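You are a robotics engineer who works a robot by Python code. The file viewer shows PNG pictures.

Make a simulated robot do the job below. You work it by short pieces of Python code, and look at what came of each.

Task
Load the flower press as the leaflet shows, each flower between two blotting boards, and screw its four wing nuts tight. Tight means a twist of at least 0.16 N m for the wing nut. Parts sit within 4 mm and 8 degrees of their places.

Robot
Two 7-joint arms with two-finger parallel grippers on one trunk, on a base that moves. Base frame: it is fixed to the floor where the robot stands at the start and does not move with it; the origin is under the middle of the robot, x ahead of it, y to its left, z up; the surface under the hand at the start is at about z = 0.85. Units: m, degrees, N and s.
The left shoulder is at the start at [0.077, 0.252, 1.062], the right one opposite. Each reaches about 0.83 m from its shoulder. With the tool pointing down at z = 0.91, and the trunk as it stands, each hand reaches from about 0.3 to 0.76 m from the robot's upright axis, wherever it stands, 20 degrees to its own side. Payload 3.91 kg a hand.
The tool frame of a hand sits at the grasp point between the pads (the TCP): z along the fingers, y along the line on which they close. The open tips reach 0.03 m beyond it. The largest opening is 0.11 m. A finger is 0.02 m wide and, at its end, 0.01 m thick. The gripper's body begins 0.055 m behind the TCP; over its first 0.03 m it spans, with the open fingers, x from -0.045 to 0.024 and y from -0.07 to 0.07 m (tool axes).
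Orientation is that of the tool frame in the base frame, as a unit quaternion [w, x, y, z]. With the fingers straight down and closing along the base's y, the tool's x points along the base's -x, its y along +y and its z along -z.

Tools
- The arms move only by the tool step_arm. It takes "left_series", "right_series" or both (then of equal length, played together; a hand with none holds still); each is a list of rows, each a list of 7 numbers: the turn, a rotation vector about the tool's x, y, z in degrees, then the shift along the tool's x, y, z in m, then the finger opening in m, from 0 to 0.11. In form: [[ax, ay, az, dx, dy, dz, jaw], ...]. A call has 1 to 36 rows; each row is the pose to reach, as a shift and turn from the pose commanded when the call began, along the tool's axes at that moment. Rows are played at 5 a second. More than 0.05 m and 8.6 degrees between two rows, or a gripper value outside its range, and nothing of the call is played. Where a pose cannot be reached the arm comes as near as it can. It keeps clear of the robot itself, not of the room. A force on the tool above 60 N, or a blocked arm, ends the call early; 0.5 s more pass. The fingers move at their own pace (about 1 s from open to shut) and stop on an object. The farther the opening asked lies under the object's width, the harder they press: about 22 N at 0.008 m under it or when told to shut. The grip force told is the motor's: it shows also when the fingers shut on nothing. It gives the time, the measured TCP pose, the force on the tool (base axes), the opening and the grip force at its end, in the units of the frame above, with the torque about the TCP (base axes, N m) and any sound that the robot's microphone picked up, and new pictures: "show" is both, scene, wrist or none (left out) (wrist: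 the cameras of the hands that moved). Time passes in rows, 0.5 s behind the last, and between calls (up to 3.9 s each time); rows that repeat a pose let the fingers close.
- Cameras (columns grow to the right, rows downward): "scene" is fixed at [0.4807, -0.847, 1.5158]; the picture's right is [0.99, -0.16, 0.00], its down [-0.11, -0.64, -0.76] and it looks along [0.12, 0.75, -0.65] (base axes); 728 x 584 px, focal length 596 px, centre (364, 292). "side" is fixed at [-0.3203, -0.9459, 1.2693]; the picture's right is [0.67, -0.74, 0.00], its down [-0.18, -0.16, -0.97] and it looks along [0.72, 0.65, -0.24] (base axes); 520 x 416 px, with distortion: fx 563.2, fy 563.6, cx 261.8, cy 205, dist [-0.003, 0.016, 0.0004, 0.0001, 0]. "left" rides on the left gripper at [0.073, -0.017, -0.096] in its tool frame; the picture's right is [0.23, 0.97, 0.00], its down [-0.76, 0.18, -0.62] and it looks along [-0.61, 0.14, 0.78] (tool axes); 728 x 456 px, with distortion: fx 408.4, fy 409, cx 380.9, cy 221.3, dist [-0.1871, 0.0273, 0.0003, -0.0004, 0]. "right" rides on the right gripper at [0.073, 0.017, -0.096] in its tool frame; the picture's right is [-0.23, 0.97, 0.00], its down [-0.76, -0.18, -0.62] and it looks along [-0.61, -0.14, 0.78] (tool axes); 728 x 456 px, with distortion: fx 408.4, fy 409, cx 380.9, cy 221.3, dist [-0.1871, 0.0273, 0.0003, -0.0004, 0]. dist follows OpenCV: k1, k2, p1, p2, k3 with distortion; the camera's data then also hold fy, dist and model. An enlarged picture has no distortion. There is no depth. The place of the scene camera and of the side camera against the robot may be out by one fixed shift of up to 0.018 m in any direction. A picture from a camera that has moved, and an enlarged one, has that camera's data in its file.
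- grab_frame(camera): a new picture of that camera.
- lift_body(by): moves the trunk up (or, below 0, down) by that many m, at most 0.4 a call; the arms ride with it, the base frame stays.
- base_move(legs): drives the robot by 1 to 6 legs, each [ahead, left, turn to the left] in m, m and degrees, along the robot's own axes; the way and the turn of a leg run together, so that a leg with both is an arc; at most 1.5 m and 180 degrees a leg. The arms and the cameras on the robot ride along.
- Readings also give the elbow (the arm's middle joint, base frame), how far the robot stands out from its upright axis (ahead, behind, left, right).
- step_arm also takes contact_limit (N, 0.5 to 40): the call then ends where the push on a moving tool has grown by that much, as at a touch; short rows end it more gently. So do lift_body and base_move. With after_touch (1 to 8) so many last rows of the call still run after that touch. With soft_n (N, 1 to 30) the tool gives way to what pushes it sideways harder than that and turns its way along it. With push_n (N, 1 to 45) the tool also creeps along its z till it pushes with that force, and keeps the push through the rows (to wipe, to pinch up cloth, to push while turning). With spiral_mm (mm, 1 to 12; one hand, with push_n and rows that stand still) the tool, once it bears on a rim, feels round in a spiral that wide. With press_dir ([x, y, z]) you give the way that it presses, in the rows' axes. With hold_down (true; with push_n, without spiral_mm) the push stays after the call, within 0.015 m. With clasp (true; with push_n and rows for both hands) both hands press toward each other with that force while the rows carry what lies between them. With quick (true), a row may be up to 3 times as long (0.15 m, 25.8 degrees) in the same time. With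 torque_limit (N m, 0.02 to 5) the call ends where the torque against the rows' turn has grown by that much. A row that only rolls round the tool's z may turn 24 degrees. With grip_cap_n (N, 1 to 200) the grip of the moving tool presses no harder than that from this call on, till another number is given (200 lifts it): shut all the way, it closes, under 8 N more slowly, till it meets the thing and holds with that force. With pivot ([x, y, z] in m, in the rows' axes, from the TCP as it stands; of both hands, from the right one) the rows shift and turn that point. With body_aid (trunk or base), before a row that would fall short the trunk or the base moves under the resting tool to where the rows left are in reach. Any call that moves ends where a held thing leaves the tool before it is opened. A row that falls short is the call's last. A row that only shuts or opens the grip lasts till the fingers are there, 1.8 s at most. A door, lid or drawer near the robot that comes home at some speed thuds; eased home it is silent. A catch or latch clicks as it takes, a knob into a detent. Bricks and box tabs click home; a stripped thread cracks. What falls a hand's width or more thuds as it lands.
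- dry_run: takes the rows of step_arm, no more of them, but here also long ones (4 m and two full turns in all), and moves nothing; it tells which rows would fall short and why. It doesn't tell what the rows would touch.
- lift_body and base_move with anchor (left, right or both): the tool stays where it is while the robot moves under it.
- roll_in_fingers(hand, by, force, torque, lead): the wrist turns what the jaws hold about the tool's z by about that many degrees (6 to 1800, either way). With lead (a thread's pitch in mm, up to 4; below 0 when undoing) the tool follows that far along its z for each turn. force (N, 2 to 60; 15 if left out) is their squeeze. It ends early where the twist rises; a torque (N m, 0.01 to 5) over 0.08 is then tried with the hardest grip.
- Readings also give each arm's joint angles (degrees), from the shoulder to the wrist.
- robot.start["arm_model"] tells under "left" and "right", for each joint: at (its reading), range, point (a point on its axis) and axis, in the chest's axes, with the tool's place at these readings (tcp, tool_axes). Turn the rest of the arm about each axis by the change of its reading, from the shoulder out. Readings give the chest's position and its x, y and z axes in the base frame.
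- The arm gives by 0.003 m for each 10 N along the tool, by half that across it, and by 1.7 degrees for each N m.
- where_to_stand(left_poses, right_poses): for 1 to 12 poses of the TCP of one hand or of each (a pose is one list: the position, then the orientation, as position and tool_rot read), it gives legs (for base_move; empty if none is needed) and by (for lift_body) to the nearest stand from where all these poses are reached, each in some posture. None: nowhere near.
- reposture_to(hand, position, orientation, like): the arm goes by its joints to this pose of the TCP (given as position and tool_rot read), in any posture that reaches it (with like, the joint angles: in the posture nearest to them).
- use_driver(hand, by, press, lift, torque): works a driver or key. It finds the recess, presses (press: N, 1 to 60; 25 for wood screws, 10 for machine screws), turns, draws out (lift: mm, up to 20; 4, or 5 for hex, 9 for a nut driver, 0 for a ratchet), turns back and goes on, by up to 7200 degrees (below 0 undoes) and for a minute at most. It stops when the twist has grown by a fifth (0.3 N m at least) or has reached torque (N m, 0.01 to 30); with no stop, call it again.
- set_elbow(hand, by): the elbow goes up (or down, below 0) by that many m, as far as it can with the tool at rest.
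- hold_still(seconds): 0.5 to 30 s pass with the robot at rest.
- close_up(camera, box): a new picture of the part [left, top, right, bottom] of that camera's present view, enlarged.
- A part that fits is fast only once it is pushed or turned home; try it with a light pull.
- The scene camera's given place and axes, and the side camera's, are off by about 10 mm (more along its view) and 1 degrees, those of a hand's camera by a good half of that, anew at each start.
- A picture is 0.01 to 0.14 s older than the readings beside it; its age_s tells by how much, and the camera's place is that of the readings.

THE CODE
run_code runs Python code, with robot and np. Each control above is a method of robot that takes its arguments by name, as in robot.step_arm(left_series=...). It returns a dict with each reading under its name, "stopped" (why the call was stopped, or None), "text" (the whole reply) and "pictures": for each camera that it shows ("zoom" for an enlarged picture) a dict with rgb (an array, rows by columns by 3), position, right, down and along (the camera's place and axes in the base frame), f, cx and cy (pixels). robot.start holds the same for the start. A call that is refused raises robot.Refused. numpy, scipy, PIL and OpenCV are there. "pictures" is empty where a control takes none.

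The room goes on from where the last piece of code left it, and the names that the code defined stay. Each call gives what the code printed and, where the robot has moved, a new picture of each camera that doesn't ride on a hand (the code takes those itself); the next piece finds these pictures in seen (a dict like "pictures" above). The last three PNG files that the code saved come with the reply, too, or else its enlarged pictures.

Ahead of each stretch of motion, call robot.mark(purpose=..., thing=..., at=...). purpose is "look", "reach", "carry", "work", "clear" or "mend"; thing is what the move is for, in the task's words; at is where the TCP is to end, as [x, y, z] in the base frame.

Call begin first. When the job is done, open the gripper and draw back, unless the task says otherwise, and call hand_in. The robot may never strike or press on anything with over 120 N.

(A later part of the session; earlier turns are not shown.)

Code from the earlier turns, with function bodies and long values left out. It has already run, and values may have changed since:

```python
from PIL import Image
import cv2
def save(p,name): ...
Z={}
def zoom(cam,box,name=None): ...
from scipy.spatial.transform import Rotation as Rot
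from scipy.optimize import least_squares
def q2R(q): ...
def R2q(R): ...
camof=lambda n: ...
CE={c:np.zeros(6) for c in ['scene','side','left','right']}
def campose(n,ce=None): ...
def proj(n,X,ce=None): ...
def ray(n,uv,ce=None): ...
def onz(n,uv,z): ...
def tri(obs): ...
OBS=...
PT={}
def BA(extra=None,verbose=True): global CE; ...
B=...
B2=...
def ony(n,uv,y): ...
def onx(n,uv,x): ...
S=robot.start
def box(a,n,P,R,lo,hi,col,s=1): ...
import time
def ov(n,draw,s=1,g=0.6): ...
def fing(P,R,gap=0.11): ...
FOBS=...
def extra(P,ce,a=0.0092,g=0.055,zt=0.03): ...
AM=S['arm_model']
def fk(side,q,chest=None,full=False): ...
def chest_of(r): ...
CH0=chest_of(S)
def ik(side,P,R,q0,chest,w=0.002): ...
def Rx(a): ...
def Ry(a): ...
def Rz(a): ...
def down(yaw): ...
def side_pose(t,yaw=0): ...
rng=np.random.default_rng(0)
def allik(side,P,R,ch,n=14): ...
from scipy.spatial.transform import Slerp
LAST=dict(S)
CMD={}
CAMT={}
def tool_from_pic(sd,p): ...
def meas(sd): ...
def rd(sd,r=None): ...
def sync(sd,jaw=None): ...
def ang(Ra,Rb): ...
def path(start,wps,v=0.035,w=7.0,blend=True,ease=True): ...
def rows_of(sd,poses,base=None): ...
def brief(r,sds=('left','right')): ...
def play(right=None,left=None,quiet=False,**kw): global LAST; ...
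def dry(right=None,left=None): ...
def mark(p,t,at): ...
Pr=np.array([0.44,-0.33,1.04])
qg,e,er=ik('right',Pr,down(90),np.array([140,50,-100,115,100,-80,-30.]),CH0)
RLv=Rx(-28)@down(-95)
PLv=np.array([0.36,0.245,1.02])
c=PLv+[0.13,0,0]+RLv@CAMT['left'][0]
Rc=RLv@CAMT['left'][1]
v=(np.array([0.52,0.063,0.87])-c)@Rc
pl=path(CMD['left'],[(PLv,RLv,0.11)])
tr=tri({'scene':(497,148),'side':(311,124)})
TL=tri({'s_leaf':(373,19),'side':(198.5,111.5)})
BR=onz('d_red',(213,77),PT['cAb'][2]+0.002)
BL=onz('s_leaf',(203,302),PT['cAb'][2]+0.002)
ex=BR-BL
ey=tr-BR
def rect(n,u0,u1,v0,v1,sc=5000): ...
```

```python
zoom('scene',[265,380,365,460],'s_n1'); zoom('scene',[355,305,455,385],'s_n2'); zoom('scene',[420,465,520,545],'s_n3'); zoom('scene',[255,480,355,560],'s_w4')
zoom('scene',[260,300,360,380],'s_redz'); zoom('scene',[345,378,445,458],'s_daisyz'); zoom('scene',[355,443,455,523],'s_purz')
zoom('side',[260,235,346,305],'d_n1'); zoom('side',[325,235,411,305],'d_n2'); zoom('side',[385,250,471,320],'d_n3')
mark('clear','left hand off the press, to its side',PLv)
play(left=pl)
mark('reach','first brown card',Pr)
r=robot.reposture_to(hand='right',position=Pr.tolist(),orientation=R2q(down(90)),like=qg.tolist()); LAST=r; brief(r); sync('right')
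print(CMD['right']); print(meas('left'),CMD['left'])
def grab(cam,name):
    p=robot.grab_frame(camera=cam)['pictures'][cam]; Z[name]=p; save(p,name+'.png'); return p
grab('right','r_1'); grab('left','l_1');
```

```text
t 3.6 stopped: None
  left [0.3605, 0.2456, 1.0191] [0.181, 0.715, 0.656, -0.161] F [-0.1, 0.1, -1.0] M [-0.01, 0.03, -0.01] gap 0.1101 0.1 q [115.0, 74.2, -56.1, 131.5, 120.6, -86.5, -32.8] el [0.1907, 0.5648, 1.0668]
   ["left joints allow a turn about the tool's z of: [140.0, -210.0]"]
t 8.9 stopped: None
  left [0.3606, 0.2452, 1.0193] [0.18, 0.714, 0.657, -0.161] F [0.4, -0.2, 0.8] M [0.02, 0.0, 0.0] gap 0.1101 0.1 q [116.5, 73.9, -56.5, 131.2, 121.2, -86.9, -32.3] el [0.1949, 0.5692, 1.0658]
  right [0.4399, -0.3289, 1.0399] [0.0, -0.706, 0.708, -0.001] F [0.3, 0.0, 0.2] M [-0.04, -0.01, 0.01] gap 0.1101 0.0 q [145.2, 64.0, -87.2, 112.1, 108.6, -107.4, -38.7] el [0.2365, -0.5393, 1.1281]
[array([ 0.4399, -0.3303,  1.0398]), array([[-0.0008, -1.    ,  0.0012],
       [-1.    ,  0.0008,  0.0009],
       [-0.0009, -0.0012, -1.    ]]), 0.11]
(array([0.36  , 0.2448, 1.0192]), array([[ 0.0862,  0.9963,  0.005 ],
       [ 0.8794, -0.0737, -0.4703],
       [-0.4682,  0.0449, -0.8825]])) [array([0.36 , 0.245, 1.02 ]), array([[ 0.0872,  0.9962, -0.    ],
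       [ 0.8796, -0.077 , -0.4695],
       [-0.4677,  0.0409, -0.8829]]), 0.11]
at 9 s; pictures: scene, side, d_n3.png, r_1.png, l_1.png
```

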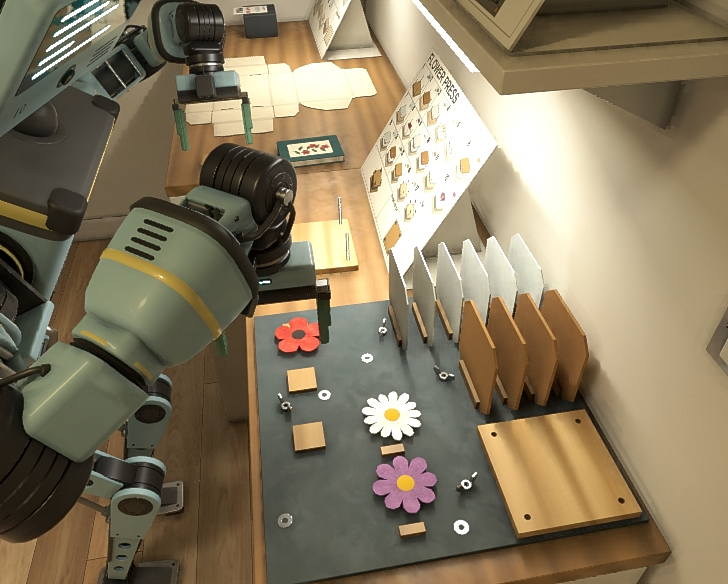

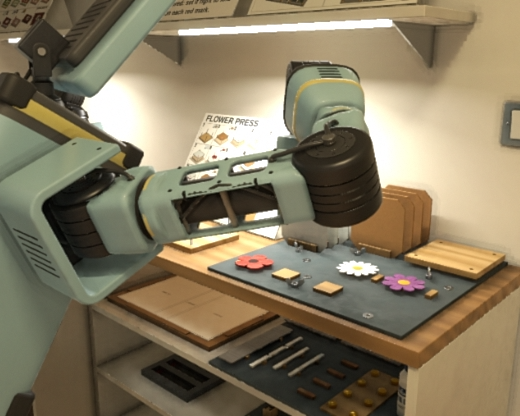

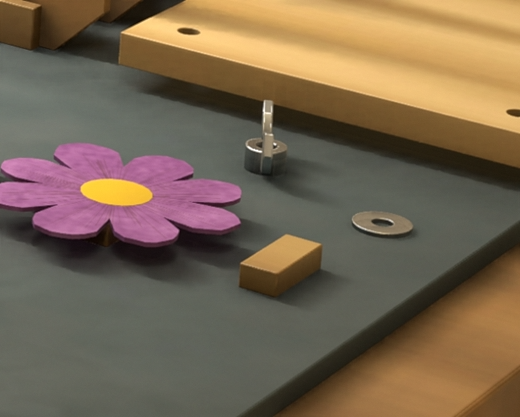

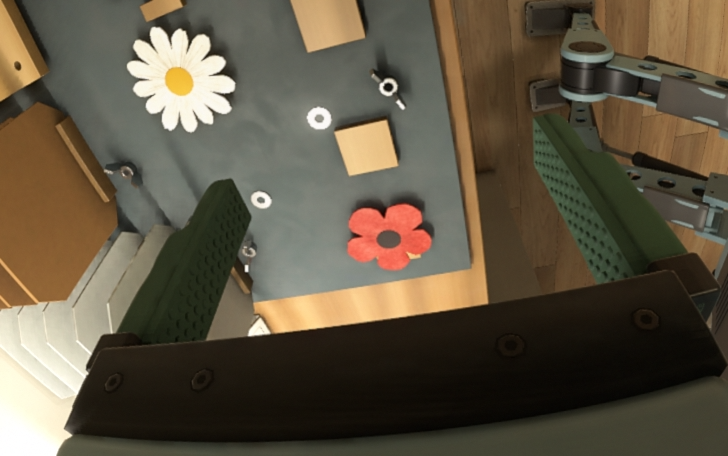

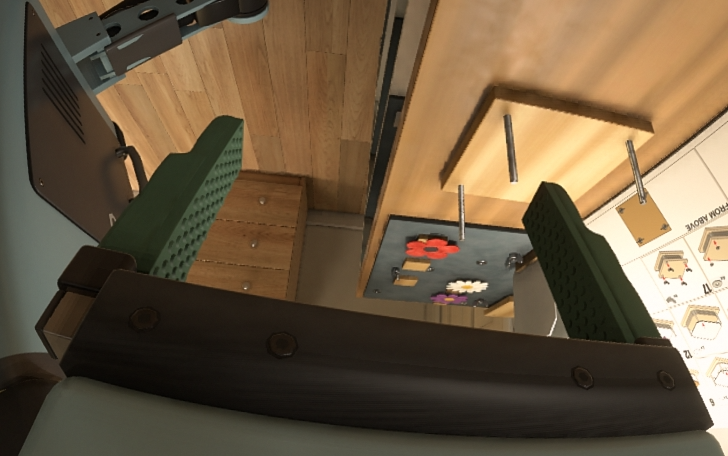

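```python
zoom('left',[420,70,680,230],'l_b1'); zoom('right',[110,10,440,280],'r_c'); zoom('scene',[165,80,285,160],'s_lf')
off=np.array([-0.13,0,0])
def chk(wps):
    r=robot.dry_run(right_series=rows_of('right',[[np.array(p)+off,R,j] for p,R,j in wps])); print(r['text'])
chk([((0.71,-0.315,1.03),down(90),0.02),((0.71,-0.315,1.0),down(90),0.02),((0.56,-0.3,1.06),down(90),0.02),((0.52,-0.05,1.0),side_pose(20),0.02),((0.52,-0.01,0.915),side_pose(20),0.02),((0.52,-0.02,0.91),side_pose(35),0.02),((0.52,-0.05,0.92),side_pose(35),0.02),
     ((0.6,-0.18,1.04),down(90),0.02),((0.79,-0.18,1.03),down(90),0.02),((0.79,-0.18,0.995),down(90),0.02),((0.79,-0.315,1.03),down(90),0.02),((0.79,-0.315,0.995),down(90),0.02)])
chk([((0.58,-0.35,0.89),down(30),0.09),((0.52,0.06,0.97),down(30),0.07),((0.52,0.06,0.89),down(30),0.07)])
chk([((0.825,-0.315,1.0),Ry(-19)@down(90),0.09),((0.825,-0.18,1.0),Ry(-19)@down(90),0.09)])
```

```text
every row is in reach
every row is in reach
every row is in reach
at 9 s; pictures: scene, side, l_b1.png, r_c.png, s_lf.png
```

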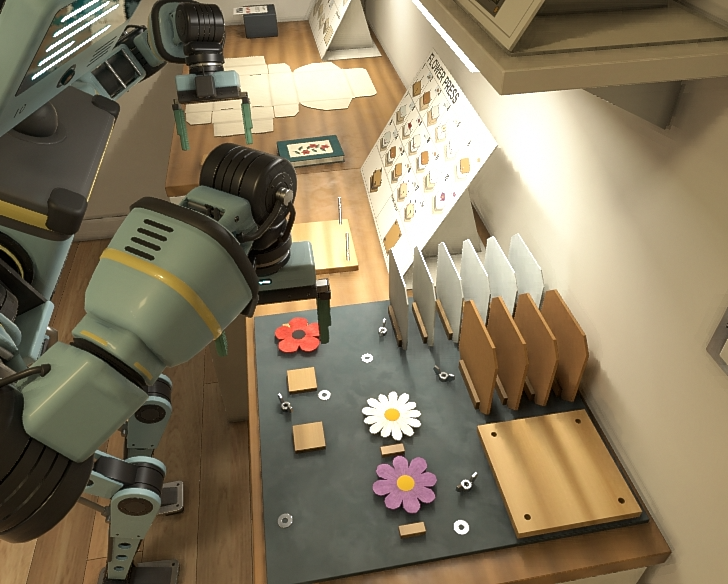

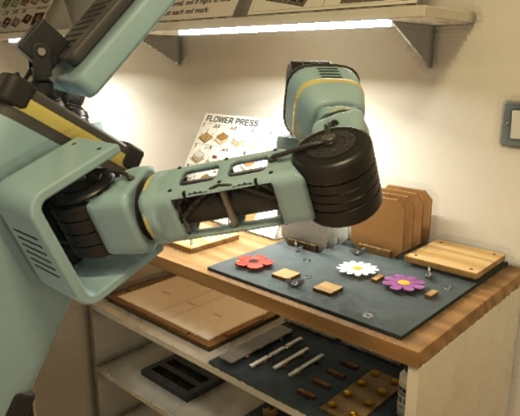

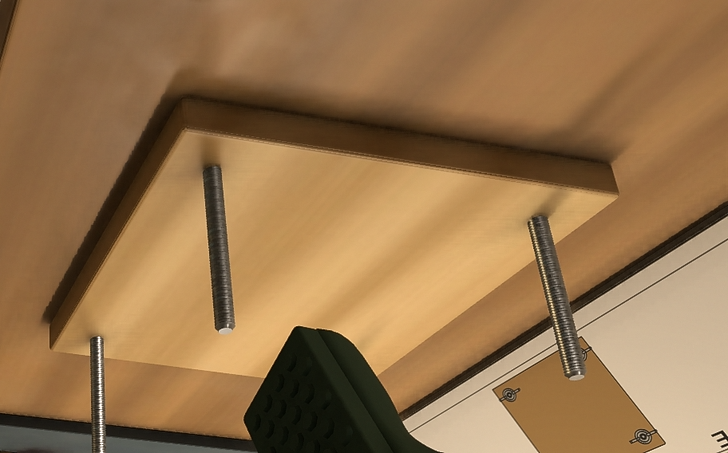

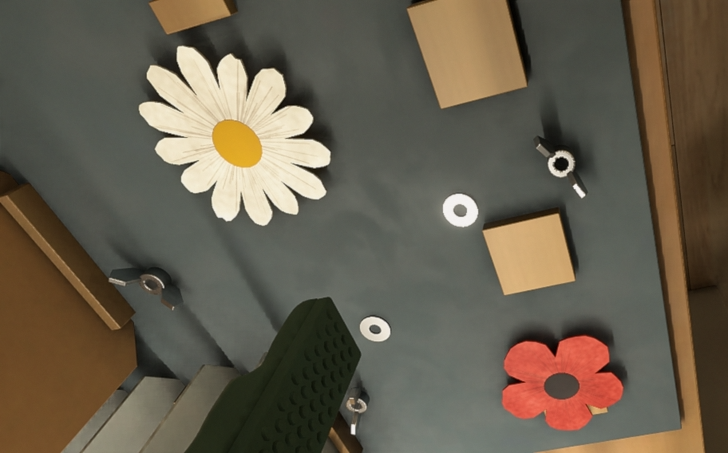

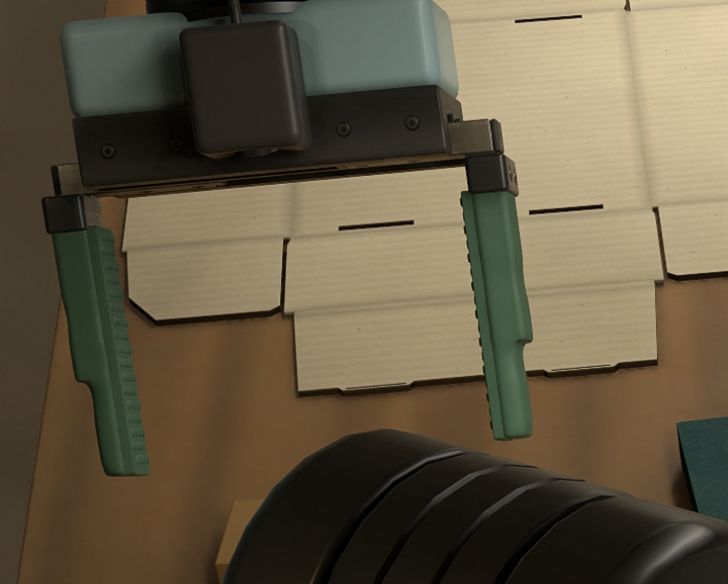

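```python
FOBS+= [('s_lf',*meas('left'),(-1,-1),(148,474)),('s_lf',*meas('left'),(-1,1),(494,439))]
mark('reach','first brown card',Pr+[0.13,0,0])
r=robot.base_move(legs=[[0.13,0,0]]); LAST=r; brief(r); print(r['robot x, y, heading'],r['chest position'],r['stands out'])
sync('right'); sync('left'); print(CMD)
grab('right','r_2'); grab('left','l_2')
zoom('left',[260,50,540,240],'l_b2'); 
```

```text
t 14.2 stopped: stopped in leg 1: the robot was blocked (the scanner: something stands in the base's way); the commanded pose is now the measured one
  left [0.4628, 0.2454, 1.0199] [0.181, 0.714, 0.657, -0.161] F [-0.2, -0.1, 0.0] M [-0.02, 0.0, 0.02] gap 0.1101 0.0 q [116.5, 74.0, -56.5, 131.3, 121.2, -86.9, -32.3] el [0.2964, 0.5681, 1.0633]
  right [0.5419, -0.3299, 1.0406] [0.001, -0.706, 0.708, -0.001] F [0.3, -0.8, -0.2] M [-0.01, 0.01, -0.02] gap 0.1101 0.1 q [145.2, 64.1, -87.1, 112.2, 108.5, -107.4, -38.6] el [0.3407, -0.5369, 1.1278]
   ['stops so far: 1', "stopped in leg 1: the robot was blocked (the scanner: something stands in the base's way); the commanded pose is now the measured one"]
[0.1033, -0.0017, 0.2] [0.1652, 0.0004, 1.0698] [0.51, 0.312, 0.638, 0.607]
{'left': [array([0.4638, 0.244 , 1.0205]), array([[ 0.0851,  0.9964,  0.0049],
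       [ 0.8789, -0.0728, -0.4713],
       [-0.4693,  0.0444, -0.8819]]), 0.11], 'right': [array([ 0.5446, -0.3294,  1.0397]), array([[-0.0016, -1.    ,  0.0045],
       [-1.    ,  0.0016,  0.0005],
       [-0.0005, -0.0045, -1.    ]]), 0.11]}
at 14 s; pictures: scene, side, r_2.png, l_2.png, l_b2.png
```

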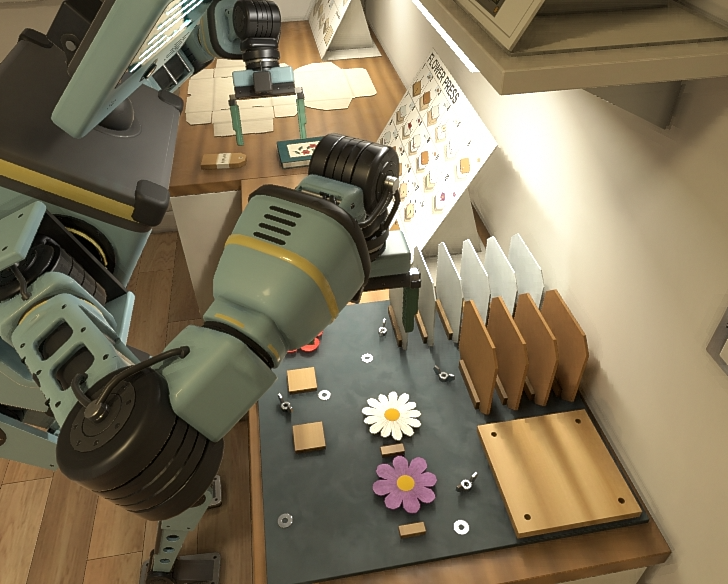

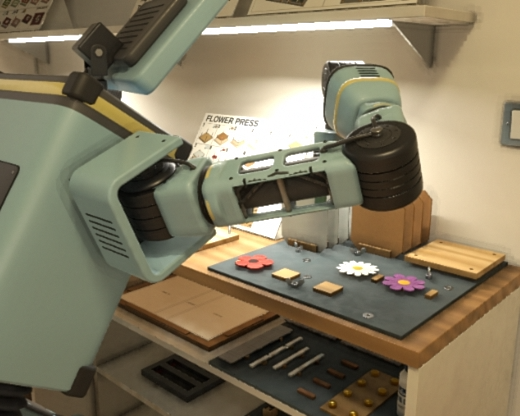

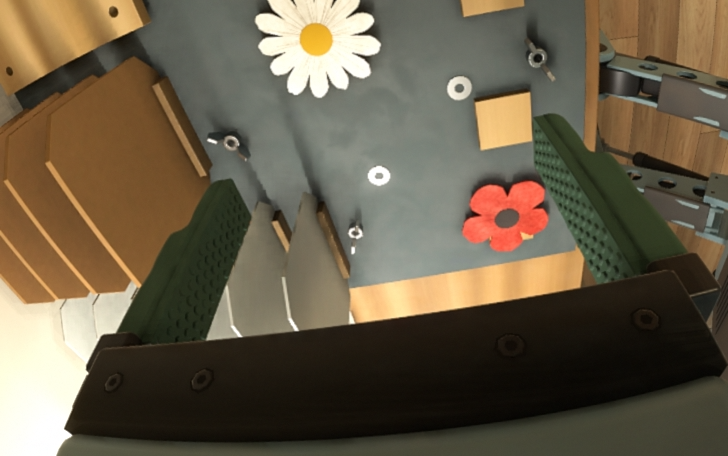

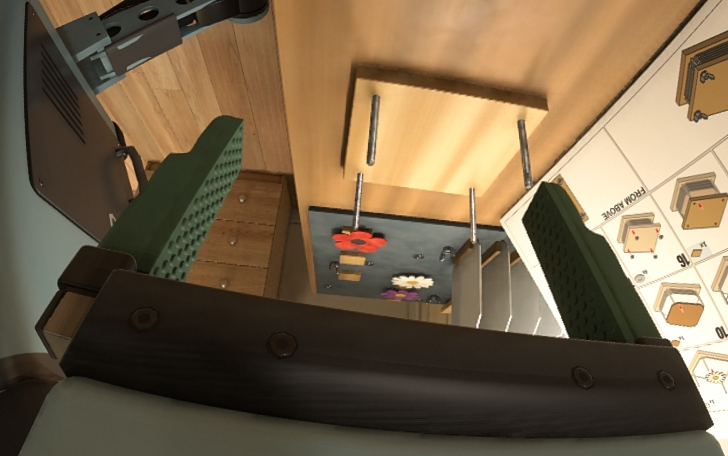

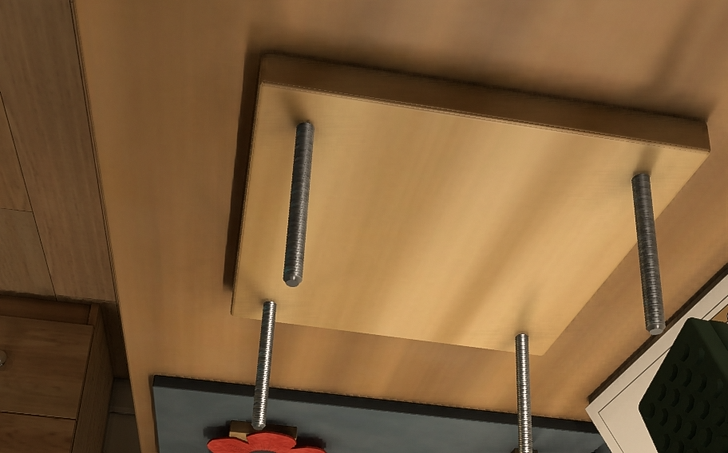

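```python
for i in range(2): print(meas('right')[0],meas('left')[0])
print(Z['l_b2']['position'],Z['l_2']['position'],Z['r_2']['position'])
sync('right'); sync('left')
zoom('right',[230,0,570,270],'r_d'); zoom('right',[0,0,260,310],'r_e'); zoom('left',[300,160,560,330],'l_c')
print(Z['r_d']['position'],Z['l_c']['position'])
off=np.zeros(3)
chk([((0.71,-0.315,1.03),down(90),0.02),((0.71,-0.315,1.0),down(90),0.02),((0.56,-0.3,1.06),down(90),0.02),((0.52,-0.05,1.0),side_pose(20),0.02),((0.52,-0.01,0.915),side_pose(20),0.02),((0.52,-0.02,0.91),side_pose(35),0.02),((0.52,-0.05,0.92),side_pose(35),0.02),
     ((0.6,-0.18,1.04),down(90),0.02),((0.79,-0.18,1.03),down(90),0.02),((0.79,-0.18,0.995),down(90),0.02),((0.79,-0.315,1.03),down(90),0.02),((0.79,-0.315,0.995),down(90),0.02)])
chk([((0.825,-0.315,1.03),Ry(-19)@down(90),0.09),((0.825,-0.18,1.03),Ry(-19)@down(90),0.09)])
```

```text
[ 0.5446 -0.3294  1.0397] [0.4638 0.244  1.0205]
[ 0.5446 -0.3294  1.0397] [0.4638 0.244  1.0205]
[0.4526 0.3546 1.0702] [0.4526 0.3546 1.0702] [ 0.527  -0.4024  1.1356]
[ 0.527  -0.4024  1.1356] [0.4526 0.3546 1.0702]
every row is in reach
every row is in reach
at 14 s; pictures: scene, side, r_d.png, r_e.png, l_c.png
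```

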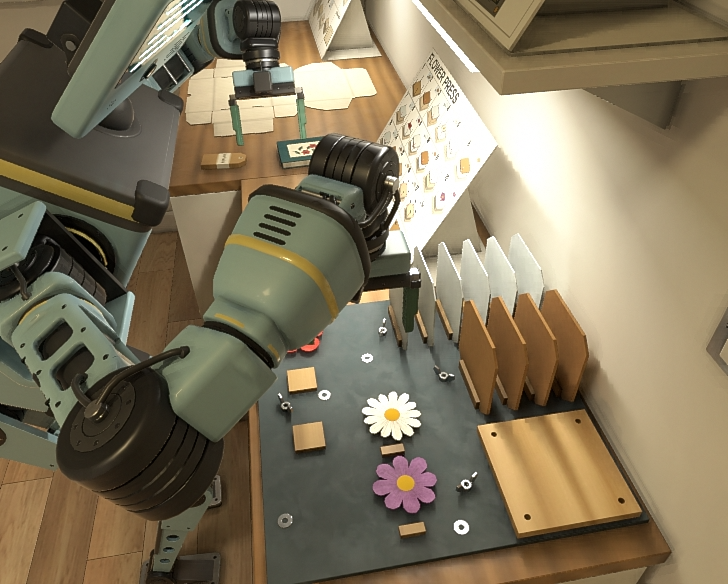

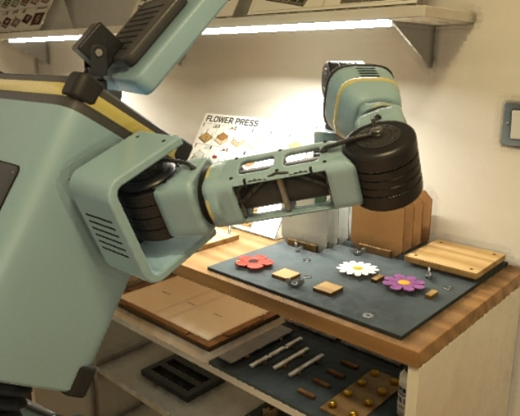

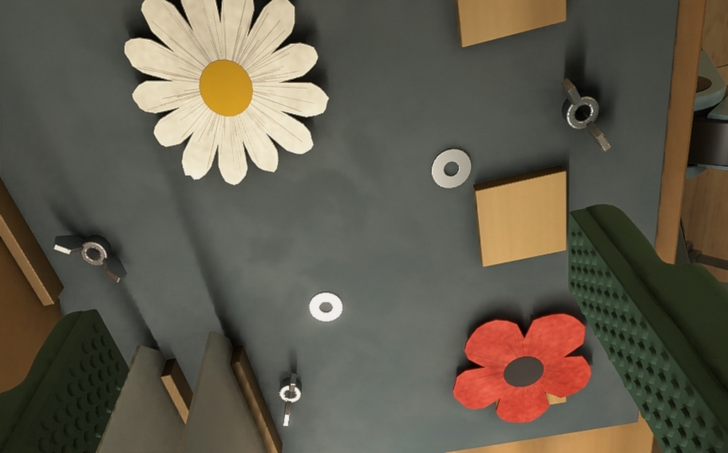

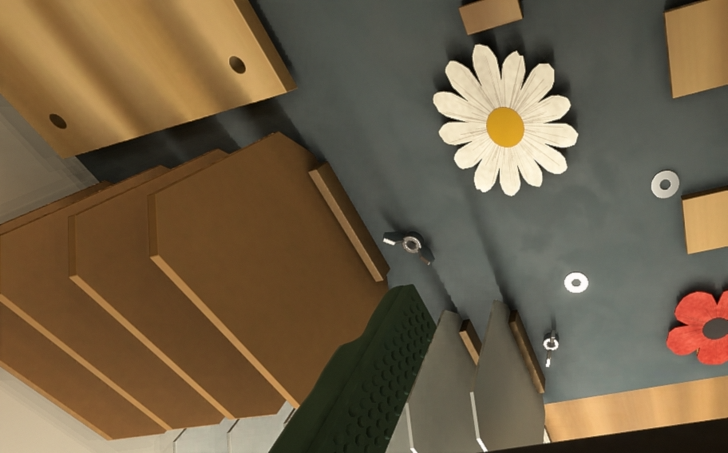

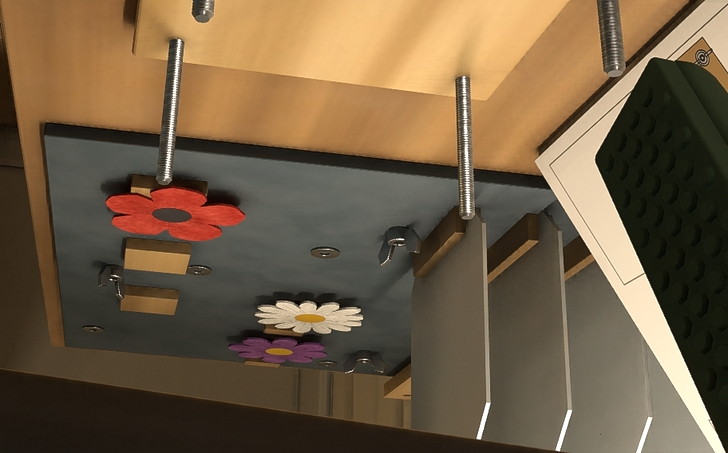

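```python
from scipy.ndimage import map_coordinates, gaussian_filter1d
def samp(n,X):
    uv=proj(n,X.reshape(-1,3)); im=np.asarray(Z[n]['rgb']).astype(np.float32)
    o=np.stack([map_coordinates(im[...,c],[uv[:,1],uv[:,0]],order=1,mode='nearest') for c in range(3)],-1)
    return o.reshape(X.shape[:-1]+(3,))
def fitcircle(n,X,r,dr=0.0015,U=(1,0,0),V=(0,1,0),angs=None,it=2):
    X=np.array(X,float); U=np.array(U,float);V=np.array(V,float)
    th=np.radians(np.arange(0,360,5.) if angs is None else np.array(angs,float))
    for _ in range(it):
        rr=np.linspace(r-dr,r+dr,61); D=np.outer(np.cos(th),U)+np.outer(np.sin(th),V)
        c=samp(n,X+D[:,None,:]*rr[None,:,None]); g=np.linalg.norm(gaussian_filter1d(c,2.0,axis=1,order=1),axis=2); g[:,:2]=0;g[:,-2:]=0
        re=rr[g.argmax(1)]; pts=np.stack([re*np.cos(th),re*np.sin(th)],1)
        s=least_squares(lambda x:(np.linalg.norm(pts-x[:2],axis=1)-x[2])*1e4,[0,0,r],loss='cauchy',f_scale=1.0,x_scale=1e-3)
        X=X+s.x[0]*U+s.x[1]*V; r=s.x[2]; dr*=0.6
    return X,r,np.median(np.abs(s.fun))/1e4
new={'l_b1':dict(Dt=(225,331),Ct=(576,377),Db=(211,169),Cb=(538,219),Ab=(96,340),cD=(184,129),cC=(619,194),cA=(50,348)),
'l_b2':dict(Dt=(292,282),Ct=(656,331),At=(259,427),Db=(305,126),Cb=(641,177),Ab=(269,304),Bb=(522,336),cD=(262,83),cC=(710,150),cA=(232,316),cB=(542,355)),
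'l_c':dict(At=(163,181),Bt=(467,216),Ct=(615,73),Dt=(202,17),red=(172,215),daisy=(310,318),purple=(279,352),w1=(325,252),w4=(92,328),m1=(44,136)),
'r_c':dict(daisy=(237,143),w1=(375,328),w2=(460,210),red=(562,386),m1=(681,429)),
'r_d':dict(daisy=(225,87),w1=(326,306),w2=(451,168),red=(524,371)),
'r_e':dict(daisy=(505,126),w1=(576,283),w2=(665,184),hD=(237,64),hC=(58,121)),
's_w4':dict(w4=tuple(proj('s_w4',PT['w4'])))}
for n,d in new.items():
    for k,uv in d.items(): OBS[k][n]=uv
OBS['w4'].pop('scene')
for k,r0 in dict(red=0.0095,daisy=0.0095,purple=0.0095,w1=0.0088,w2=0.0088,w3=0.0088,w4=0.0088).items():
    o=[]
    for n in OBS[k]:
        if n[0]=='d' or n=='l_c': continue
        X,r,e=fitcircle(n,onz(n,OBS[k][n],PT[k][2]),r0); uv=proj(n,X); o.append((n,np.round(uv-OBS[k][n],1).tolist(),round(r*1e3,2)))
        if np.abs(uv-OBS[k][n]).max()<2.5: OBS[k][n]=tuple(uv)
    print(k,o)
BA(extra,verbose=False)
for c in CE: print(c,CE[c][:3],np.degrees(CE[c][3:]))
print(np.round(extra(PT,CE),1))
for k in PT: print(k,PT[k],{n:tuple(np.round(proj(n,PT[k])-uv,1).tolist()) for n,uv in OBS[k].items()})
```

```text
red [('s_red', [0.2, 0.1], np.float64(10.84)), ('r_a', [-0.3, 0.6], np.float64(10.76)), ('r_b', [-0.5, -0.2], np.float64(10.76)), ('r_c', [-0.8, -0.1], np.float64(10.76)), ('r_d', [-0.9, 0.5], np.float64(10.73))]
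daisy [('s_red', [0.2, -0.3], np.float64(10.81)), ('s_fl', [0.1, 0.2], np.float64(10.83)), ('r_a', [0.6, 0.4], np.float64(10.75)), ('r_b', [-0.3, -0.1], np.float64(10.69)), ('r_c', [-0.2, 0.7], np.float64(10.76)), ('r_d', [0.6, 1.1], np.float64(10.74)), ('r_e', [-0.2, 1.2], np.float64(10.73))]
purple [('s_fl', [0.2, 0.1], np.float64(10.75)), ('r_b', [-0.6, 0.1], np.float64(10.8))]
w1 [('s_red', [0.0, -0.1], np.float64(8.86)), ('r_a', [-0.2, -0.2], np.float64(8.73)), ('r_b', [0.4, -0.4], np.float64(8.69)), ('r_c', [-0.3, 0.9], np.float64(8.71)), ('r_d', [-0.5, 0.8], np.float64(8.76)), ('r_e', [-0.3, -0.5], np.float64(8.77))]
w2 [('s_red', [-0.1, -0.4], np.float64(8.79)), ('r_a', [0.1, 0.7], np.float64(8.76)), ('r_b', [0.1, 0.2], np.float64(8.76)), ('r_c', [-0.0, 0.2], np.float64(8.76)), ('r_d', [-0.2, 0.5], np.float64(8.75)), ('r_e', [-0.4, 0.3], np.float64(8.76))]
w3 [('s_fl', [-0.5, -0.4], np.float64(8.78))]
w4 [('r_b', [0.5, -0.2], np.float64(8.93)), ('s_w4', [-3.1, -1.2], np.float64(8.8))]
scene [-0.0095 -0.0112 -0.0063] [-0.78   -0.4628  0.4485]
side [-0.0119  0.0025  0.0176] [-0.1508 -0.4281 -0.3796]
left [-0.0061 -0.0014 -0.0034] [ 0.4892 -0.0236  0.0499]
right [ 0.0003 -0.0018 -0.0029] [-0.244  -0.1578 -0.4087]
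[ 0.6 -1.3 -0.1 -1.2 -2.   1.4 -2.6  1.3  5.8  1.   4.8 -0.8  0.7  0.1  1.4 -2.1  1.1 -0.7 -0.   0.2 -2.9  0.  -1.1  0.8 -2.8 -0.8  1.4  0.6 -0.
 -2.1]
At [0.4578 0.0059 0.9236] {'s_base': (-0.3, -0.2), 'd_base': (0.1, -2.3), 'l_base': (-0.4, 0.5), 'r_a': (0.0, 0.4), 'l_b2': (-1.6, -0.9), 'l_c': (-0.2, -0.7)}
Bt [0.5738 0.004  0.9237] {'s_base': (0.1, 0.7), 'd_base': (-0.3, -0.8), 'r_a': (0.6, 1.2), 'l_c': (0.2, -0.5)}
Ct [0.5757 0.1199 0.9238] {'s_base': (0.4, 0.9), 'd_base': (-0.0, -2.3), 'l_base': (-0.4, 2.3), 'l_b1': (0.7, 4.6), 'l_b2': (-0.4, -1.9), 'l_c': (-0.4, -2.7)}
Dt [0.4599 0.1219 0.9237] {'s_base': (0.3, -0.3), 'l_base': (-0.7, 1.0), 'l_b1': (0.5, 4.4), 'l_b2': (-0.9, -1.4), 'l_c': (-1.0, -1.7)}
Ab [0.4576 0.006  0.8636] {'s_base': (0.3, -0.6), 'd_base': (0.3, 2.7), 'l_base': (-1.0, 1.7), 'r_a': (-0.5, -2.9), 'l_b1': (0.4, 1.9), 'l_b2': (-0.0, -2.5)}
Bb [0.5739 0.004  0.8641] {'s_base': (0.1, -0.0), 'd_base': (0.0, 0.8), 'r_a': (-1.2, -1.4), 'l_b2': (-0.1, -0.8)}
Cb [0.5759 0.12   0.8638] {'s_base': (-0.1, 0.3), 'd_base': (0.1, 1.5), 'l_base': (1.0, 0.8), 'r_a': (-0.6, -1.2), 'l_b1': (-0.3, 4.6), 'l_b2': (-0.2, -1.9)}
Db [0.4597 0.122  0.8635] {'s_base': (0.1, 1.1), 'l_base': (-0.2, 1.2), 'l_b1': (0.6, 5.1), 'l_b2': (-0.8, -2.5)}
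cA [ 0.4419 -0.0108  0.863 ] {'s_base': (-0.2, -0.3), 'd_base': (-0.5, 0.1), 'l_base': (-3.4, 0.0), 'r_a': (1.4, -0.1), 'l_b1': (1.2, 6.4), 'l_b2': (-0.0, -1.3)}
cB [ 0.5898 -0.0126  0.8635] {'s_base': (-1.0, -0.2), 'd_base': (0.2, 0.1), 'r_a': (-0.9, 1.2), 'l_b2': (0.6, -0.5)}
cC [0.5919 0.1361 0.8631] {'s_base': (-0.4, -0.3), 'l_base': (0.1, 2.1), 'l_b1': (0.0, 5.1), 'l_b2': (-0.2, -1.1)}
cD [0.4439 0.1381 0.8632] {'s_base': (0.1, -0.5), 'l_base': (-0.8, 2.1), 'l_b1': (0.2, 4.3), 'l_b2': (-2.1, -2.9)}
cAb [ 0.4417 -0.0107  0.8514] {'s_base': (0.2, 0.1), 'd_base': (-0.2, 0.1)}
cBb [ 0.5902 -0.0123  0.8513] {'s_base': (-0.2, -0.2), 'd_base': (0.4, -0.0)}
red [ 0.4705 -0.174   0.8677] {'s_red': (0.7, -0.1), 'r_a': (-0.1, -0.4), 'r_b': (-0.0, -0.4), 'd_red': (2.0, -0.1), 'l_c': (-0.2, -1.0), 'r_c': (-0.4, 0.7), 'r_d': (2.6, 0.3)}
daisy [ 0.5839 -0.3504  0.8676] {'s_red': (0.3, -0.2), 's_fl': (0.4, -0.1), 'r_a': (-0.0, 0.2), 'r_b': (0.1, 0.2), 'd_fl': (-0.3, -0.6), 'd_rack': (-0.1, 0.6), 'l_c': (0.8, -0.5), 'r_c': (-1.1, 0.3), 'r_d': (1.9, -0.7), 'r_e': (1.5, -0.3)}
purple [ 0.5796 -0.4552  0.8678] {'s_fl': (-0.5, -0.3), 'r_b': (-0.3, -0.0), 'd_fl': (0.9, -0.2), 'd_rack': (0.1, -0.0), 'l_c': (0.5, -0.8)}
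w1 [ 0.5694 -0.2339  0.8588] {'s_red': (0.7, 0.6), 'r_a': (0.2, 0.1), 'r_b': (0.1, 0.0), 'd_red': (-0.2, -0.1), 'l_c': (1.0, -0.3), 'r_c': (-0.7, 0.3), 'r_d': (1.9, -0.3), 'r_e': (1.6, -0.2)}
w2 [ 0.4972 -0.2933  0.8586] {'s_red': (1.4, 0.1), 'r_a': (0.2, -0.1), 'r_b': (0.2, -0.1), 'd_red': (0.3, 0.1), 'r_c': (-1.0, 0.5), 'r_d': (2.0, -0.2), 'r_e': (1.7, -0.1)}
w3 [ 0.6335 -0.5178  0.8587] {'s_fl': (0.1, 0.1), 'd_fl': (-0.3, 0.3)}
w4 [ 0.4296 -0.4748  0.8586] {'r_b': (-0.6, -0.4), 'd_fl': (0.5, 0.2), 'l_c': (1.6, 0.5), 's_w4': (-0.2, -0.3)}
m1 [ 0.4018 -0.1108  0.858 ] {'s_red': (-0.2, -0.4), 'r_a': (-0.7, -0.5), 'l_c': (0.1, -0.2), 'r_c': (-0.6, 0.2)}
hD [ 0.7066 -0.4117  0.8777] {'s_lid': (0.1, 0.3), 'd_fl': (-0.8, -0.2), 'r_b': (-0.3, 0.7), 'r_e': (0.1, 0.1)}
hC [ 0.8229 -0.4106  0.8777] {'s_lid': (0.1, 0.1), 'd_fl': (-0.2, -0.2), 'r_e': (0.0, -0.0)}
hB [ 0.8242 -0.5266  0.8777] {'s_lid': (-0.1, -0.0), 'd_fl': (-0.1, 0.2), 'r_b': (-0.3, 1.4)}
hA [ 0.7075 -0.528   0.8778] {'s_lid': (0.1, 0.3), 'd_fl': (-0.8, 0.5), 'r_b': (0.1, 0.7)}
at 14 s; pictures: none, as the robot has not moved
```

```python
from scipy.sparse import lil_matrix
PE={}
def pkey(n): return (n[0],)+tuple(np.round(Z[n]['position'],4).tolist())
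def campose(n,ce=None):
    p=Z[n]; ce=ce or CE; e=ce[camof(n)]
    if '_R' not in p:
        R=np.array([p['right'],p['down'],p['along']]).T; u,s,vt=np.linalg.svd(R); p['_R']=u@vt; p['_k']=pkey(n)
    R=p['_R']; c=np.array(p['position'])
    if p['_k'] in ce:
        e=e+ce[p['_k']]
    return c+R@e[:3], R@Rot.from_rotvec(e[3:]).as_matrix()
def BA(extra=None,sp=0.0006,sr=0.15):
    names=list(OBS)
    for k in names:
        for n in OBS[k]:
            if camof(n) in('left','right'): CE.setdefault(pkey(n),np.zeros(6))
    cams=list(CE); nc=6*len(cams)
    x0=np.concatenate([CE[c] for c in cams]+[PT[k] if k in PT else tri(OBS[k]) for k in names])
    byn={}
    for i,k in enumerate(names):
        for n,uv in OBS[k].items(): byn.setdefault(n,([],[])); byn[n][0].append(i); byn[n][1].append(uv)
    def unpack(x): return {c:x[6*i:6*i+6] for i,c in enumerate(cams)},{k:x[nc+3*i:nc+3+3*i] for i,k in enumerate(names)}
    def res(x):
        ce,P=unpack(x); X=x[nc:].reshape(-1,3); r=[]
        for n,(ii,uv) in byn.items(): r.append((proj(n,X[ii],ce)-np.array(uv)).ravel()/0.8)
        for c in cams:
            s=(0.012,0.012) if c in('scene','side') else (0.004,0.007) if c in('left','right') else (sp,np.radians(sr))
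            r+=[ce[c][:3]/s[0],ce[c][3:]/s[1]]
        for b in 'ABCD': r.append((P[b+'t']-P[b+'b'])[:2]/0.0003)
        for grp in (['At','Bt','Ct','Dt'],['Ab','Bb','Cb','Db'],['cA','cB','cC','cD'],['w1','w2','w3','w4'],['hA','hB','hC','hD'],['cAb','cBb'],['red','daisy','purple']):
            z=np.array([P[g][2] for g in grp]); r.append((z-z.mean())/0.0002)
        if extra: r.append(extra(P,ce))
        return np.concatenate(r)
    s=least_squares(res,x0,loss='soft_l1',f_scale=2,x_scale=0.01,max_nfev=40)
    ce,P=unpack(s.x); CE.update(ce); PT.update(P); return s
def extra(P,ce,a=0.0092,g=0.055,zt=0.03):
    r=[]; ce0={k:ce[k] for k in ('scene','side','left','right')}
    for n,p,R,(sx,sy),uv in FOBS:
        r+=list((proj(n,p+R@np.array([sx*a,sy*g,zt]),ce0)-uv)/(3.0 if n[0] in 'lr' else 3))
    return np.array(r)
t0=time.time(); s=BA(extra); print(time.time()-t0,s.cost)
for c in CE: print(c,CE[c][:3],np.degrees(CE[c][3:]))
print(np.round(extra(PT,CE),1))
for k in PT: print(k,PT[k],{n:tuple(np.round(proj(n,PT[k])-uv,1).tolist()) for n,uv in OBS[k].items()})
cov=np.linalg.inv(s.jac.T@s.jac); print(np.sqrt(np.diag(cov))[6*len(CE):].reshape(-1,3)[[0,1,14,15,23]])
```

```text
3.951310157775879 75.09437039144831
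scene [-0.0101 -0.0096 -0.0033] [-0.7102 -0.4389  0.5992]
side [-0.0125  0.0012  0.0204] [-0.2307 -0.4036 -0.2784]
left [-0.0049 -0.0023 -0.0021] [ 0.2731 -0.0727  0.0383]
right [ 0.0002 -0.0016 -0.0021] [-0.1567 -0.2279 -0.2274]
('l', 0.3399, 0.1101, 1.2104) [-0.0003  0.0002 -0.0007] [-0.0056 -0.1646 -0.0601]
('r', 0.3376, -0.2545, 1.2664) [ 0.0004 -0.0001 -0.0004] [ 0.0032  0.0097 -0.1076]
('l', 0.4526, 0.3546, 1.0702) [-0.0007 -0.0003 -0.0005] [0.1603 0.0109 0.021 ]
('l', 0.3489, 0.3554, 1.069) [0.0001 0.0001 0.0001] [-0.1145  0.0277  0.0632]
('r', 0.4227, -0.4034, 1.1357) [ 0.0001  0.0002 -0.    ] [-0.0742  0.0365 -0.0105]
('r', 0.527, -0.4024, 1.1356) [ 0.0009  0.0002 -0.0006] [ 0.0098  0.1815 -0.0116]
[ 0.4 -0.8  0.  -0.5 -0.6  0.3 -1.1  0.6  0.9  1.   0.3 -0.5 -0.6  0.6 -0.1 -1.4  0.3 -0.9 -0.3 -0.4 -1.3 -0.5 -1.5 -0.8 -2.9 -0.4 -0.5  0. ]
At [0.4583 0.006  0.9231] {'s_base': (-0.2, 0.1), 'd_base': (0.1, -1.7), 'l_base': (0.5, -0.8), 'r_a': (-0.4, 0.8), 'l_b2': (-1.1, -0.1), 'l_c': (0.3, 0.3)}
Bt [0.5739 0.0039 0.9231] {'s_base': (-0.1, 0.6), 'd_base': (-0.5, -0.5), 'r_a': (0.7, 1.0), 'l_c': (0.2, 0.2)}
Ct [0.576  0.1196 0.9233] {'s_base': (0.1, 1.0), 'd_base': (0.0, -2.2), 'l_base': (-0.1, 0.4), 'l_b1': (0.1, -0.1), 'l_b2': (-0.0, -0.1), 'l_c': (0.0, -0.7)}
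Dt [0.4604 0.1219 0.9233] {'s_base': (0.0, -0.0), 'l_base': (-0.0, 0.1), 'l_b1': (-0.0, -0.5), 'l_b2': (-0.1, 0.1), 'l_c': (-0.1, -0.1)}
Ab [0.4581 0.006  0.864 ] {'s_base': (0.5, -1.7), 'd_base': (0.7, 1.5), 'l_base': (-0.8, 0.7), 'r_a': (-0.3, -2.0), 'l_b1': (-0.5, -1.3), 'l_b2': (0.3, -0.0)}
Bb [0.574  0.004  0.8639] {'s_base': (0.2, -0.5), 'd_base': (0.0, 0.5), 'r_a': (-0.9, -1.3), 'l_b2': (-0.0, 0.3)}
Cb [0.5762 0.1197 0.8639] {'s_base': (-0.1, -0.3), 'd_base': (0.3, 0.8), 'l_base': (1.5, -0.6), 'r_a': (-0.4, -0.9), 'l_b1': (-0.2, 0.5), 'l_b2': (0.3, 0.6)}
Db [0.4603 0.122  0.8638] {'s_base': (-0.0, 0.3), 'l_base': (0.6, 0.3), 'l_b1': (0.3, 0.9), 'l_b2': (-0.1, 0.1)}
cA [ 0.4424 -0.0103  0.8627] {'s_base': (0.3, -0.3), 'd_base': (-0.6, 0.4), 'l_base': (-1.6, -1.2), 'r_a': (1.7, 0.5), 'l_b1': (0.5, 1.2), 'l_b2': (0.5, -0.7)}
cB [ 0.5898 -0.0125  0.8629] {'s_base': (-0.8, -0.1), 'd_base': (0.0, 0.5), 'r_a': (-0.7, 1.1), 'l_b2': (0.8, -0.3)}
cC [0.5922 0.1356 0.8627] {'s_base': (-0.3, 0.1), 'l_base': (0.6, 0.2), 'l_b1': (0.1, -0.1), 'l_b2': (0.1, 0.7)}
cD [0.4447 0.1378 0.863 ] {'s_base': (0.5, 0.4), 'l_base': (-0.6, 1.1), 'l_b1': (-0.2, -0.4), 'l_b2': (-1.0, -0.5)}
cAb [ 0.442  -0.0105  0.8513] {'s_base': (0.3, 0.2), 'd_base': (-0.3, 0.3)}
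cBb [ 0.5901 -0.0125  0.8511] {'s_base': (-0.3, -0.3), 'd_base': (0.5, -0.2)}
red [ 0.4703 -0.1737  0.8675] {'s_red': (0.5, -0.1), 'r_a': (0.2, -0.3), 'r_b': (0.2, -0.3), 'd_red': (1.7, 0.1), 'l_c': (-0.7, -0.3), 'r_c': (0.3, 0.4), 'r_d': (0.1, 0.3)}
daisy [ 0.583  -0.3502  0.8675] {'s_red': (0.2, -0.1), 's_fl': (0.2, -0.1), 'r_a': (0.0, 0.1), 'r_b': (0.1, 0.1), 'd_fl': (-0.3, -0.7), 'd_rack': (-0.0, 0.5), 'l_c': (-0.3, -0.1), 'r_c': (-0.1, -0.1), 'r_d': (0.1, -0.3), 'r_e': (0.3, -0.0)}
purple [ 0.5787 -0.4547  0.8675] {'s_fl': (-0.1, -0.3), 'r_b': (0.1, -0.1), 'd_fl': (0.8, -0.2), 'd_rack': (0.0, 0.0), 'l_c': (-0.3, -0.8)}
w1 [ 0.5688 -0.2338  0.8587] {'s_red': (0.4, 0.5), 'r_a': (0.3, 0.1), 'r_b': (0.2, -0.1), 'd_red': (-0.2, -0.3), 'l_c': (0.1, 0.4), 'r_c': (0.2, 0.1), 'r_d': (0.1, -0.1), 'r_e': (0.3, -0.0)}
w2 [ 0.4965 -0.2931  0.8587] {'s_red': (0.6, 0.2), 'r_a': (0.1, -0.2), 'r_b': (0.2, -0.3), 'd_red': (0.0, -0.0), 'r_c': (0.1, -0.0), 'r_d': (0.0, -0.0), 'r_e': (0.3, 0.1)}
w3 [ 0.632  -0.5172  0.8587] {'s_fl': (0.1, 0.1), 'd_fl': (-0.4, 0.1)}
w4 [ 0.4291 -0.4739  0.8586] {'r_b': (0.0, -0.1), 'd_fl': (0.2, 0.2), 'l_c': (1.0, 0.8), 's_w4': (-0.2, -0.1)}
m1 [ 0.4021 -0.1101  0.8576] {'s_red': (-0.1, -0.3), 'r_a': (-0.2, -0.1), 'l_c': (0.0, -0.1), 'r_c': (-0.2, -0.1)}
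hD [ 0.7051 -0.4115  0.8772] {'s_lid': (-0.0, 0.4), 'd_fl': (-0.8, -0.0), 'r_b': (-0.3, 0.3), 'r_e': (-0.2, 0.4)}
hC [ 0.8209 -0.4106  0.8772] {'s_lid': (-0.2, -0.0), 'd_fl': (-0.1, -0.2), 'r_e': (-0.3, 0.1)}
hB [ 0.822  -0.5263  0.8772] {'s_lid': (-0.1, -0.1), 'd_fl': (0.0, 0.1), 'r_b': (-0.4, 1.0)}
hA [ 0.7059 -0.5275  0.8773] {'s_lid': (0.2, 0.3), 'd_fl': (-0.9, 0.6), 'r_b': (0.3, 0.3)}
[[0.0004 0.0004 0.0004]
 [0.0004 0.0005 0.0004]
 [0.0005 0.0005 0.0006]
 [0.0006 0.0006 0.0006]
 [0.001  0.0009 0.0007]]
at 14 s; pictures: none, as the robot has not moved
```

```python
def boards():
    out={}
    for k,v in B.items(): out[k]=np.array([tri({'s_w1':a,'d_w':b}) for a,b in v])
    for k,v in B2.items(): out[k]=np.array([tri({'s_br':a,'d_br':b}) for a,b in v])
    return out
BV=boards()
for k,v in BV.items(): print(k,v.tolist() and np.round(v,4).tolist())
print('B1 in r_e',proj('r_e',BV['B1'][1]),proj('r_e',BV['B1'][2]),'W1 in l_c',proj('l_c',BV['W1'][0]),proj('l_c',BV['W1'][1]),proj('l_c',BV['W2'][0]))
print('thick brown',onz('s_br',(238,273),BV['B1'][1][2])-onz('s_br',(224,274),BV['B1'][1][2]),'white',onz('s_w1',(203,275),BV['W1'][1][2])-onz('s_w1',(197,276),BV['W1'][1][2]))
print('W6',onz('s_w2',(449,41),0.986),onz('s_w2',(561,217),0.986))
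print('bracket tip',tri({'s_wall':(627,113),'d_wall':(297,157)}),'bracket front',ony('d_wall',(207,50),-0.337),'shelf',tri({'s_wall':(360,57),'d_wall':(281,38)}))
print('table corner', onz('s_corner',(440,420),0.851),onz('s_lid',(437,0),0.851),onz('s_w2',(330,52),0.851))
bt=np.array([(PT[b+'t']+PT[b+'b'])/2 for b in 'ABCD']); PC=bt.mean(0); 
e1=(bt[1]-bt[0]+bt[2]-bt[3]); e2=(bt[3]-bt[0]+bt[2]-bt[1]); PYAW=(np.degrees(np.arctan2(e1[1],e1[0]))+np.degrees(np.arctan2(-e2[0],e2[1])))/2
print(PC,PYAW,np.linalg.norm(e1)/2,np.linalg.norm(e2)/2)
# rails
print('rail',tri({'s_w1':(167,530),'d_w':(241,356)}),tri({'s_w1':(184,528),'d_w':(247,353)}),tri({'s_w1':(120,367),'d_w':(94,315)}))
print('rail B',tri({'s_br':(155,508),'d_br':(249,364)}),tri({'s_br':(171,506),'d_br':(254,361)}))
```

```text
W1 [[0.6237, -0.1333, 0.9843], [0.6239, -0.2257, 0.9855], [0.6244, -0.2434, 0.9669], [0.624, -0.1152, 0.9672]]
W2 [[0.6632, -0.1343, 0.9854], [0.6635, -0.2257, 0.9856], [0.6641, -0.2431, 0.9672]]
W3 [[0.7031, -0.1339, 0.9853], [0.7035, -0.2248, 0.9853], [0.7039, -0.2429, 0.9671]]
W4 [[0.7427, -0.1339, 0.9853], [0.7435, -0.225, 0.9857]]
W5 [[0.7832, -0.1332, 0.9849], [0.7837, -0.2247, 0.9858]]
B1 [[0.7055, -0.2694, 0.9849], [0.7055, -0.3613, 0.9853], [0.7053, -0.3789, 0.9676], [0.7068, -0.3774, 0.8744], [0.705, -0.2512, 0.9676]]
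B2 [[0.7453, -0.2687, 0.9844], [0.7453, -0.3607, 0.9855], [0.7454, -0.3783, 0.9672]]
B3 [[0.7853, -0.2685, 0.9848], [0.785, -0.3609, 0.9858], [0.7854, -0.3781, 0.9674]]
B4 [[0.8251, -0.2686, 0.9847], [0.8256, -0.36, 0.9852], [0.8255, -0.378, 0.967]]
B1 in r_e [155.9385 252.6691] [154.2568 192.0783] W1 in l_c [475.4934 445.8951] [419.1301 472.3515] [554.0064 455.4222]
thick brown [ 0.0041 -0.0003  0.    ] white [0.0018 0.0001 0.    ]
W6 [ 0.8229 -0.1334  0.986 ] [ 0.8235 -0.2243  0.986 ]
bracket tip [ 0.8616 -0.3358  1.2498] bracket front [ 0.6858 -0.337   1.3366] shelf [ 0.6441 -0.4242  1.3398]
table corner [ 0.8615 -0.5831  0.851 ] [ 0.8609 -0.3502  0.851 ] [0.8621 0.0453 0.851 ]
[0.5171 0.0629 0.8935] -1.0722642938270817 0.1157404890395999 0.11581740889539506
rail [ 0.6188 -0.2208  0.8738] [ 0.6245 -0.2199  0.8733] [ 0.619  -0.1409  0.8738]
rail B [ 0.6995 -0.3552  0.8738] [ 0.7048 -0.3548  0.8735]
at 14 s; pictures: none, as the robot has not moved
```

```python
LOG=[]
def logp(sd):
    P,R=meas(sd); p2,R2=rd(sd); Pc,Rc,_=CMD[sd]
    print('  cam-cmd mm',np.round((P-Pc)*1e3,1),'deg',np.round(np.degrees(Rot.from_matrix(R@Rc.T).as_rotvec()),2),'| read-cmd',np.round((p2-Pc)*1e3,1),np.round(np.degrees(Rot.from_matrix(R2@Rc.T).as_rotvec()),2))
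    LOG.append((sd,Pc,Rc,P,R,p2,R2))
def go(wps,sd='right',v=0.035,w=7.0,**kw):
    return play(**{sd:path(CMD[sd],wps,v=v,w=w)},**kw)
zoom('side',[300,45,430,150],'d_wrist0')
ZT=0.9853; DEP=0.017
BX=dict(B1=0.7075,B2=0.7473,B3=0.7872,B4=0.8273,W1=0.6249,W2=0.6645,W3=0.7043,W4=0.7441,W5=0.7843,W6=0.8242); BY=dict(B=-0.3150,W=-0.1793); TH=dict(B=0.004,W=0.002)
G=np.array([BX['B1'],BY['B'],ZT+0.03-DEP])
mark('reach','first brown card',G)
go([(G+[0,0,0.03],down(90),0.024)]); logp('right')
grab('right','r_3'); zoom('side',[320,20,480,200],'d_wrist'); zoom('scene',[400,60,640,340],'s_wrist');
```

```text
t 15.8 stopped: None
  right [0.7071, -0.3136, 1.0281] [0.0, -0.706, 0.708, 0.001] F [0.4, 0.0, -0.6] M [0.0, -0.01, 0.01] gap 0.0234 0.1 q [138.8, 41.2, -89.4, 72.3, 98.6, -104.6, -57.5] el [0.4384, -0.4467, 1.1359]
   ["right joints allow a turn about the tool's z of: [230.0, -110.0]", 'stops so far: 1']
  cam-cmd mm [-0.6 -0.3 -1.1] deg [ 0.08  0.02 -0.18] | read-cmd [-0.4  1.4 -0.2] [ 0.08  0.08 -0.16]
at 16 s; pictures: scene, side, r_3.png, d_wrist.png, s_wrist.png
```

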